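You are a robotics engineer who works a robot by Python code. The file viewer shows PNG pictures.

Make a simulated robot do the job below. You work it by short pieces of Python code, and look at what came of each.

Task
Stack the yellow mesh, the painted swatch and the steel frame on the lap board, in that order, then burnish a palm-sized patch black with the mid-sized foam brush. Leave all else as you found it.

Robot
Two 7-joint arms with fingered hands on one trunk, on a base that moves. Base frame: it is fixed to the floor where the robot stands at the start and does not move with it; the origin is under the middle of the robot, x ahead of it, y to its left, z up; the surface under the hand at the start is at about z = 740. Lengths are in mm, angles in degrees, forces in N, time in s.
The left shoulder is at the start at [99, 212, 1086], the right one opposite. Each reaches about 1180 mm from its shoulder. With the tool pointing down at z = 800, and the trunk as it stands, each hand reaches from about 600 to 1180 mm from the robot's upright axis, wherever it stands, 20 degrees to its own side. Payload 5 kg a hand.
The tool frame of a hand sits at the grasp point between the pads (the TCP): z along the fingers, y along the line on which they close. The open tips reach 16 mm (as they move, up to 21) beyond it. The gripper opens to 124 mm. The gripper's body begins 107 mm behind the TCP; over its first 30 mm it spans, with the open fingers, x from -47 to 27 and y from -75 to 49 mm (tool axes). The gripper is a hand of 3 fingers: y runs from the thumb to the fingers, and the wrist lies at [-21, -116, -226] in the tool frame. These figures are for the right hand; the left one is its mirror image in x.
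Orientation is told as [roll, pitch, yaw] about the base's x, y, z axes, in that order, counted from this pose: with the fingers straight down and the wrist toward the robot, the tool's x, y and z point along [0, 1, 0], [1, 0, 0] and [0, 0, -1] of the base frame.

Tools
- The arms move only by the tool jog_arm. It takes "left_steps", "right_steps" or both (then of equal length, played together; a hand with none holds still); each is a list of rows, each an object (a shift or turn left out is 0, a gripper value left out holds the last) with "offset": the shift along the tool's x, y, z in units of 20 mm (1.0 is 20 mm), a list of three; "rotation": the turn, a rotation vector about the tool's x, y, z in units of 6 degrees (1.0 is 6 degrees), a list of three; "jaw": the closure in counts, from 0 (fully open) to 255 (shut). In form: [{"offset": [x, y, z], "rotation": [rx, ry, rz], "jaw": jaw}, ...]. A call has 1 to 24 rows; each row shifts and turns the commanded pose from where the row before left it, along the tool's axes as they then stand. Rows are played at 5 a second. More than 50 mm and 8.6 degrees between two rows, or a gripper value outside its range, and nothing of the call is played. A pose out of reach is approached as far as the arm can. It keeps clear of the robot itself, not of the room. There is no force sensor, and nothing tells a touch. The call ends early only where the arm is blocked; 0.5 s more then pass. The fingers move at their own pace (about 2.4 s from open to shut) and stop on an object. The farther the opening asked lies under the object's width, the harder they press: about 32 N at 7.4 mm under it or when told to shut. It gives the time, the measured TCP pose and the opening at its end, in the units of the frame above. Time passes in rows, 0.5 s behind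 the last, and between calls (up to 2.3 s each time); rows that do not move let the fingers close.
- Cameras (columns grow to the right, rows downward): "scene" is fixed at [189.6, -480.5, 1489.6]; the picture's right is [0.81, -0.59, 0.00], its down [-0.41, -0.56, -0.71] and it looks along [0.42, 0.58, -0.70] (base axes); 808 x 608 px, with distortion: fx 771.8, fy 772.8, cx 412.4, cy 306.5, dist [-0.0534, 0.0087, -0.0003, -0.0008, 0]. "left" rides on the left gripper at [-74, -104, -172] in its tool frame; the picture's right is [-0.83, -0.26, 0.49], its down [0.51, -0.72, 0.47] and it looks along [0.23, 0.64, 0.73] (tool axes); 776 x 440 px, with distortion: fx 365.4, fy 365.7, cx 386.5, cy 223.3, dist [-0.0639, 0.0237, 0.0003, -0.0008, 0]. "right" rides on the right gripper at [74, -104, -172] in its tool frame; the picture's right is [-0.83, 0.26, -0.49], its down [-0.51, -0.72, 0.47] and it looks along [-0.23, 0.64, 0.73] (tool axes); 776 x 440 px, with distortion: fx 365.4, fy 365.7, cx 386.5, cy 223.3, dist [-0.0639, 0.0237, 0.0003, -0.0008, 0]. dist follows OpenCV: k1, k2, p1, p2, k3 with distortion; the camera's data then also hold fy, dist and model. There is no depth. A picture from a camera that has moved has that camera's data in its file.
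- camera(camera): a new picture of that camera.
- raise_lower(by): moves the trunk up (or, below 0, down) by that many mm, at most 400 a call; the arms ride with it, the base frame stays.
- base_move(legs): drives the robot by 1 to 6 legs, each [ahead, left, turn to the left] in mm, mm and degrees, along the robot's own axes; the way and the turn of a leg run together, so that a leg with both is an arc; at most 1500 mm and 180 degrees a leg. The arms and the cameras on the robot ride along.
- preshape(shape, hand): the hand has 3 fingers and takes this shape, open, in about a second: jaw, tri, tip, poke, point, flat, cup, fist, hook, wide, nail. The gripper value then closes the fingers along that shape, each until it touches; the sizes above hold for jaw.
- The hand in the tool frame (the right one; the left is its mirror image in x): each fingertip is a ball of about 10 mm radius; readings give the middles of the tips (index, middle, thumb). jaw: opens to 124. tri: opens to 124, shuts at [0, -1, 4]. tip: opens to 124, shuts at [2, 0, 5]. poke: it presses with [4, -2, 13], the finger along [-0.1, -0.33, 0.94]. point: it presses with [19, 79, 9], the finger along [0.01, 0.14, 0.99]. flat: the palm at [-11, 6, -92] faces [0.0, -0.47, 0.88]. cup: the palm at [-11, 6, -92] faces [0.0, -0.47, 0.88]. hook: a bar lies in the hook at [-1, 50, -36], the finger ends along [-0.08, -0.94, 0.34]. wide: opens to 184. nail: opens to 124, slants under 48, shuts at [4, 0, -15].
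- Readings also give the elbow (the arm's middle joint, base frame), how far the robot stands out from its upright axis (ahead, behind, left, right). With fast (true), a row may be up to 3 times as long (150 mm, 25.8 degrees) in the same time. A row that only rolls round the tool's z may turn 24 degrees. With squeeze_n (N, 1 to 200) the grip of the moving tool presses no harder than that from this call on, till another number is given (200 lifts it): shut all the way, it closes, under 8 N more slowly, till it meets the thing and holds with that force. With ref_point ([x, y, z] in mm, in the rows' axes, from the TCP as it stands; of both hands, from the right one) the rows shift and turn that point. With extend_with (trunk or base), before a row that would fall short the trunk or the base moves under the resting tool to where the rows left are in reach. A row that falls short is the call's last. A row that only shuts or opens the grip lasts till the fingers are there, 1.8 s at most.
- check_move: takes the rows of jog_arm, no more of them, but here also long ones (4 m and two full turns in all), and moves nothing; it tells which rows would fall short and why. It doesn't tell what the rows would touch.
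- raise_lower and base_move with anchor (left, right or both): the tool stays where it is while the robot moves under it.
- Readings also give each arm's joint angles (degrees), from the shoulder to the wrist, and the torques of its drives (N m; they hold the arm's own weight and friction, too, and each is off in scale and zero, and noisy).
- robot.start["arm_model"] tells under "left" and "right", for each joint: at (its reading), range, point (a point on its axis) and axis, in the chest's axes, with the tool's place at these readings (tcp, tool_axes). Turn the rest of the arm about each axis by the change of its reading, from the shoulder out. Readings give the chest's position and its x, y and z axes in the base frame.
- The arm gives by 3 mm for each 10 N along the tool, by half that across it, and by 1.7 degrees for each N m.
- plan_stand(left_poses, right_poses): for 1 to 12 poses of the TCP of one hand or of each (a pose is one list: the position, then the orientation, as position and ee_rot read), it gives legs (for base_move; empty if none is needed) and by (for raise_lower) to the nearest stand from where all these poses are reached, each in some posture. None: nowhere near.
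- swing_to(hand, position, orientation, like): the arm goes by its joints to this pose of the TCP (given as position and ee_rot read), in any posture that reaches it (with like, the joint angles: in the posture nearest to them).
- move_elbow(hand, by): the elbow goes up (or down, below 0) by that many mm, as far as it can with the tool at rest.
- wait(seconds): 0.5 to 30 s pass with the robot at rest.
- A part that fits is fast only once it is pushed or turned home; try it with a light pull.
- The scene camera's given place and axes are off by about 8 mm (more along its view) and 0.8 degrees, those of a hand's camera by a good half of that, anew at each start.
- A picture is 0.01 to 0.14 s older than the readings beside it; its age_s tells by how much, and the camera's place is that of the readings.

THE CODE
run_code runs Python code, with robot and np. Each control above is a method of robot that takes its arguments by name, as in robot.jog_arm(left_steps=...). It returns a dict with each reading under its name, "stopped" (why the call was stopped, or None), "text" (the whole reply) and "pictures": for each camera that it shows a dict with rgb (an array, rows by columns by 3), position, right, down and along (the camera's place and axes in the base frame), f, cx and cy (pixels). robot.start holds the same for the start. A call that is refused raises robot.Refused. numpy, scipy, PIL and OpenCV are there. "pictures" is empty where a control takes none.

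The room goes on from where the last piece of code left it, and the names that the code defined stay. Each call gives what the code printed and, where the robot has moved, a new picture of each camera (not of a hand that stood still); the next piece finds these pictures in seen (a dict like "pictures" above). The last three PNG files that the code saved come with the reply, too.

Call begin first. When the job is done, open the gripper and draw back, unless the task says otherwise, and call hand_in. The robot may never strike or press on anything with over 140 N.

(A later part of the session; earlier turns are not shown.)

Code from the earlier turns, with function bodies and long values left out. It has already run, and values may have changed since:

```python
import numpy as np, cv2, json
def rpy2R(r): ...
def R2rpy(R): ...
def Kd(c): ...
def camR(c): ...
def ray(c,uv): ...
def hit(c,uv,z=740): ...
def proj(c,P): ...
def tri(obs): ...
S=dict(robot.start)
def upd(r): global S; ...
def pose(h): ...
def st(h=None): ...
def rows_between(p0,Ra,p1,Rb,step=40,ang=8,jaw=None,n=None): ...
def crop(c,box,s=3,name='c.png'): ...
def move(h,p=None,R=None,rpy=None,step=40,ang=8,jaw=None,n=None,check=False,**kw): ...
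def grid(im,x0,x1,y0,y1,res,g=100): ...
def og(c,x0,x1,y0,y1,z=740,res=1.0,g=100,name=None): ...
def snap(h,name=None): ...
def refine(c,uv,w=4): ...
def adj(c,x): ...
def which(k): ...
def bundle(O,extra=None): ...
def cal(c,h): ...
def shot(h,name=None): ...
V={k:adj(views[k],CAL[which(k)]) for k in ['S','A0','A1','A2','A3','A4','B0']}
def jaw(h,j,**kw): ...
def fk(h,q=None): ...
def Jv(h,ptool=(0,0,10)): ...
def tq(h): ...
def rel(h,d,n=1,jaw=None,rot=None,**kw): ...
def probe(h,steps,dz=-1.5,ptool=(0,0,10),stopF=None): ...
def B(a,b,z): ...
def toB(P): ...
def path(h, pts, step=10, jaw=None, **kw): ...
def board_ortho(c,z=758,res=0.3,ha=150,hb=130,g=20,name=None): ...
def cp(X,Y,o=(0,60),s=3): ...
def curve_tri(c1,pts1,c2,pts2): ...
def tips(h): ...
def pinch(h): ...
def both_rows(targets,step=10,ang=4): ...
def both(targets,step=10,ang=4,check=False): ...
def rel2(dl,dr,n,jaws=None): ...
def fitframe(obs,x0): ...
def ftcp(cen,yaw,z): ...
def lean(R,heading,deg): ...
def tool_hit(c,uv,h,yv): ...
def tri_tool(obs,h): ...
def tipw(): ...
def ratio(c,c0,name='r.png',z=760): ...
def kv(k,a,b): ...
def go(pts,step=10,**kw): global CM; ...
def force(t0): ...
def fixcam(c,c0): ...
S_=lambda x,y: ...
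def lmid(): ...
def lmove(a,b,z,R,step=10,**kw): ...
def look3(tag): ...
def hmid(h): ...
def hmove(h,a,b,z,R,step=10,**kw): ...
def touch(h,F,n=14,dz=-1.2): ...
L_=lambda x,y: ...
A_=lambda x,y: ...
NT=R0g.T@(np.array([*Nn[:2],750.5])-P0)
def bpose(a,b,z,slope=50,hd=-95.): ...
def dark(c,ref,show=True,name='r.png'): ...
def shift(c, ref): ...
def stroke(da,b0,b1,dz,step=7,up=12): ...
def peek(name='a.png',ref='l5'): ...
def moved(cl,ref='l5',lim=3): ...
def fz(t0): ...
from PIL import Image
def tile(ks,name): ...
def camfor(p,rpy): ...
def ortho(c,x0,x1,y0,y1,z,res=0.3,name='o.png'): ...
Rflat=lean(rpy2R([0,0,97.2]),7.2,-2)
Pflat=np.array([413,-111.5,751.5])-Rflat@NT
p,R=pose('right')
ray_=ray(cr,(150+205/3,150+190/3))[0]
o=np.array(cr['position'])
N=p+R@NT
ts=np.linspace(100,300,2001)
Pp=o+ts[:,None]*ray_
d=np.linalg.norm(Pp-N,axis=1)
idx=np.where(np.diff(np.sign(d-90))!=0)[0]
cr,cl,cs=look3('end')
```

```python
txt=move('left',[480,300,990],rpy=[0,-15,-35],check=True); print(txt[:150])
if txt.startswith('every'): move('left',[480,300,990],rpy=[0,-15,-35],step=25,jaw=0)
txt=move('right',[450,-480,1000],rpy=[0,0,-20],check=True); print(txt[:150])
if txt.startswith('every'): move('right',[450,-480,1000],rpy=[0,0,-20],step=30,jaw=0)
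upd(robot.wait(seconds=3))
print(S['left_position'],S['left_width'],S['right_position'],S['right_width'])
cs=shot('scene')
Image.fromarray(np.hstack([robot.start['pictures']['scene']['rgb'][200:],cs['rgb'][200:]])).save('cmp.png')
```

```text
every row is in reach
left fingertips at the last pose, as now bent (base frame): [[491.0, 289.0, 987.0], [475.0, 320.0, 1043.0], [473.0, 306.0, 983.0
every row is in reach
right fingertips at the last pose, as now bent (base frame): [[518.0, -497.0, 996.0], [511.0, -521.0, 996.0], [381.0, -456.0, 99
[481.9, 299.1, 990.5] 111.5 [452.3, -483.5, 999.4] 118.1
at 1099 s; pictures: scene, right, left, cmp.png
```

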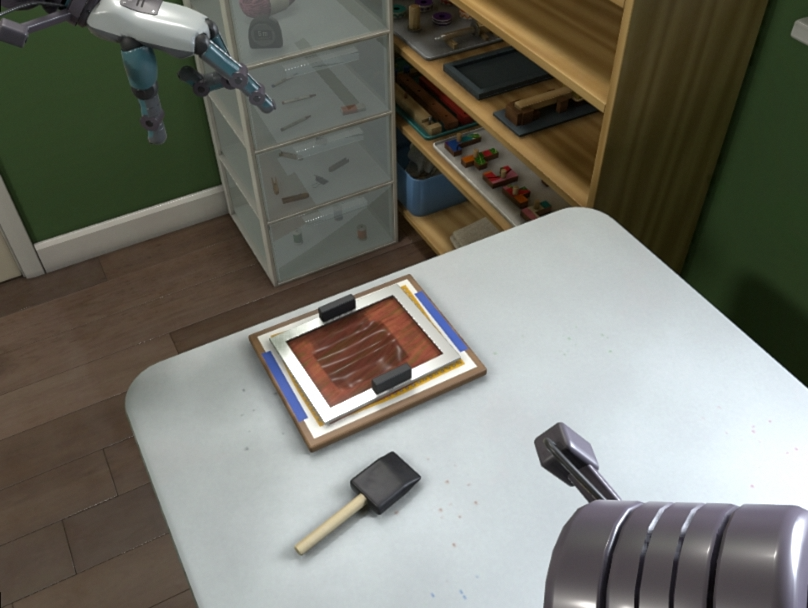

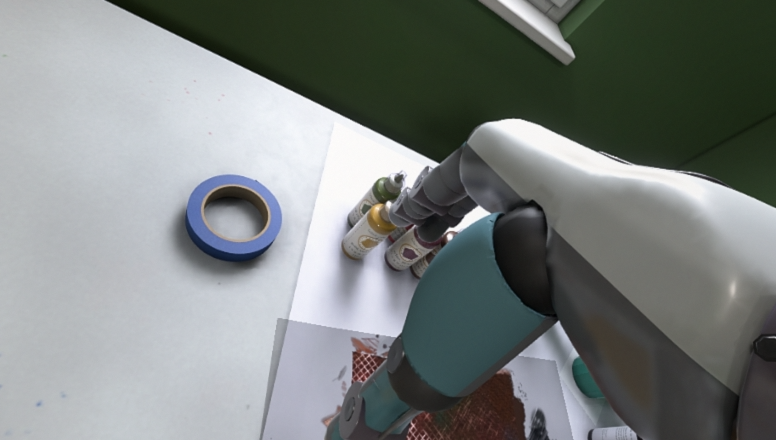

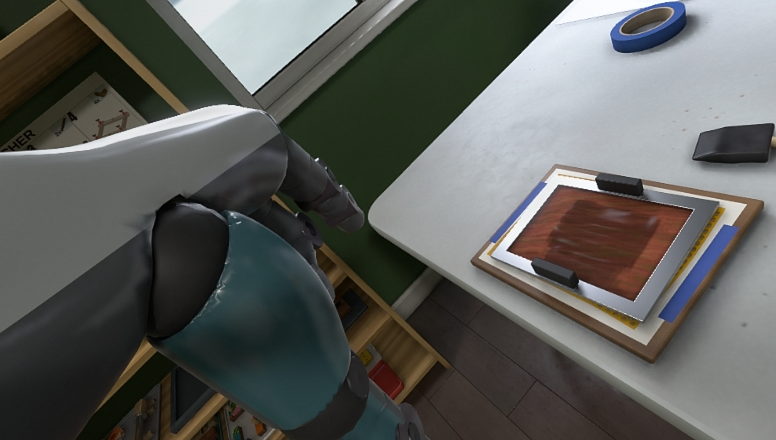

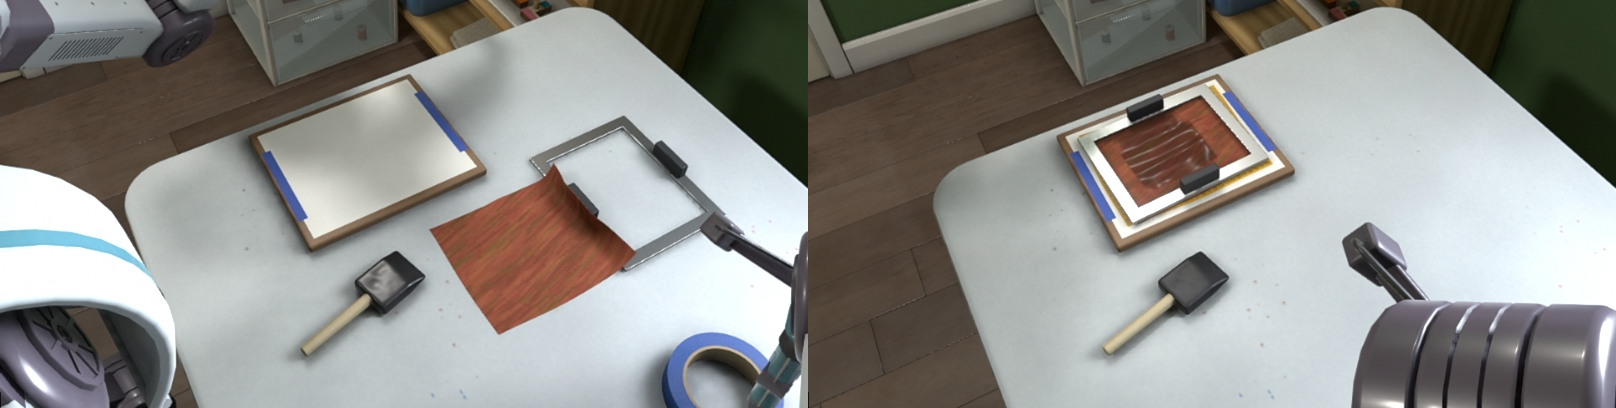

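Request:
hand_in()

```text
Handed in.
```

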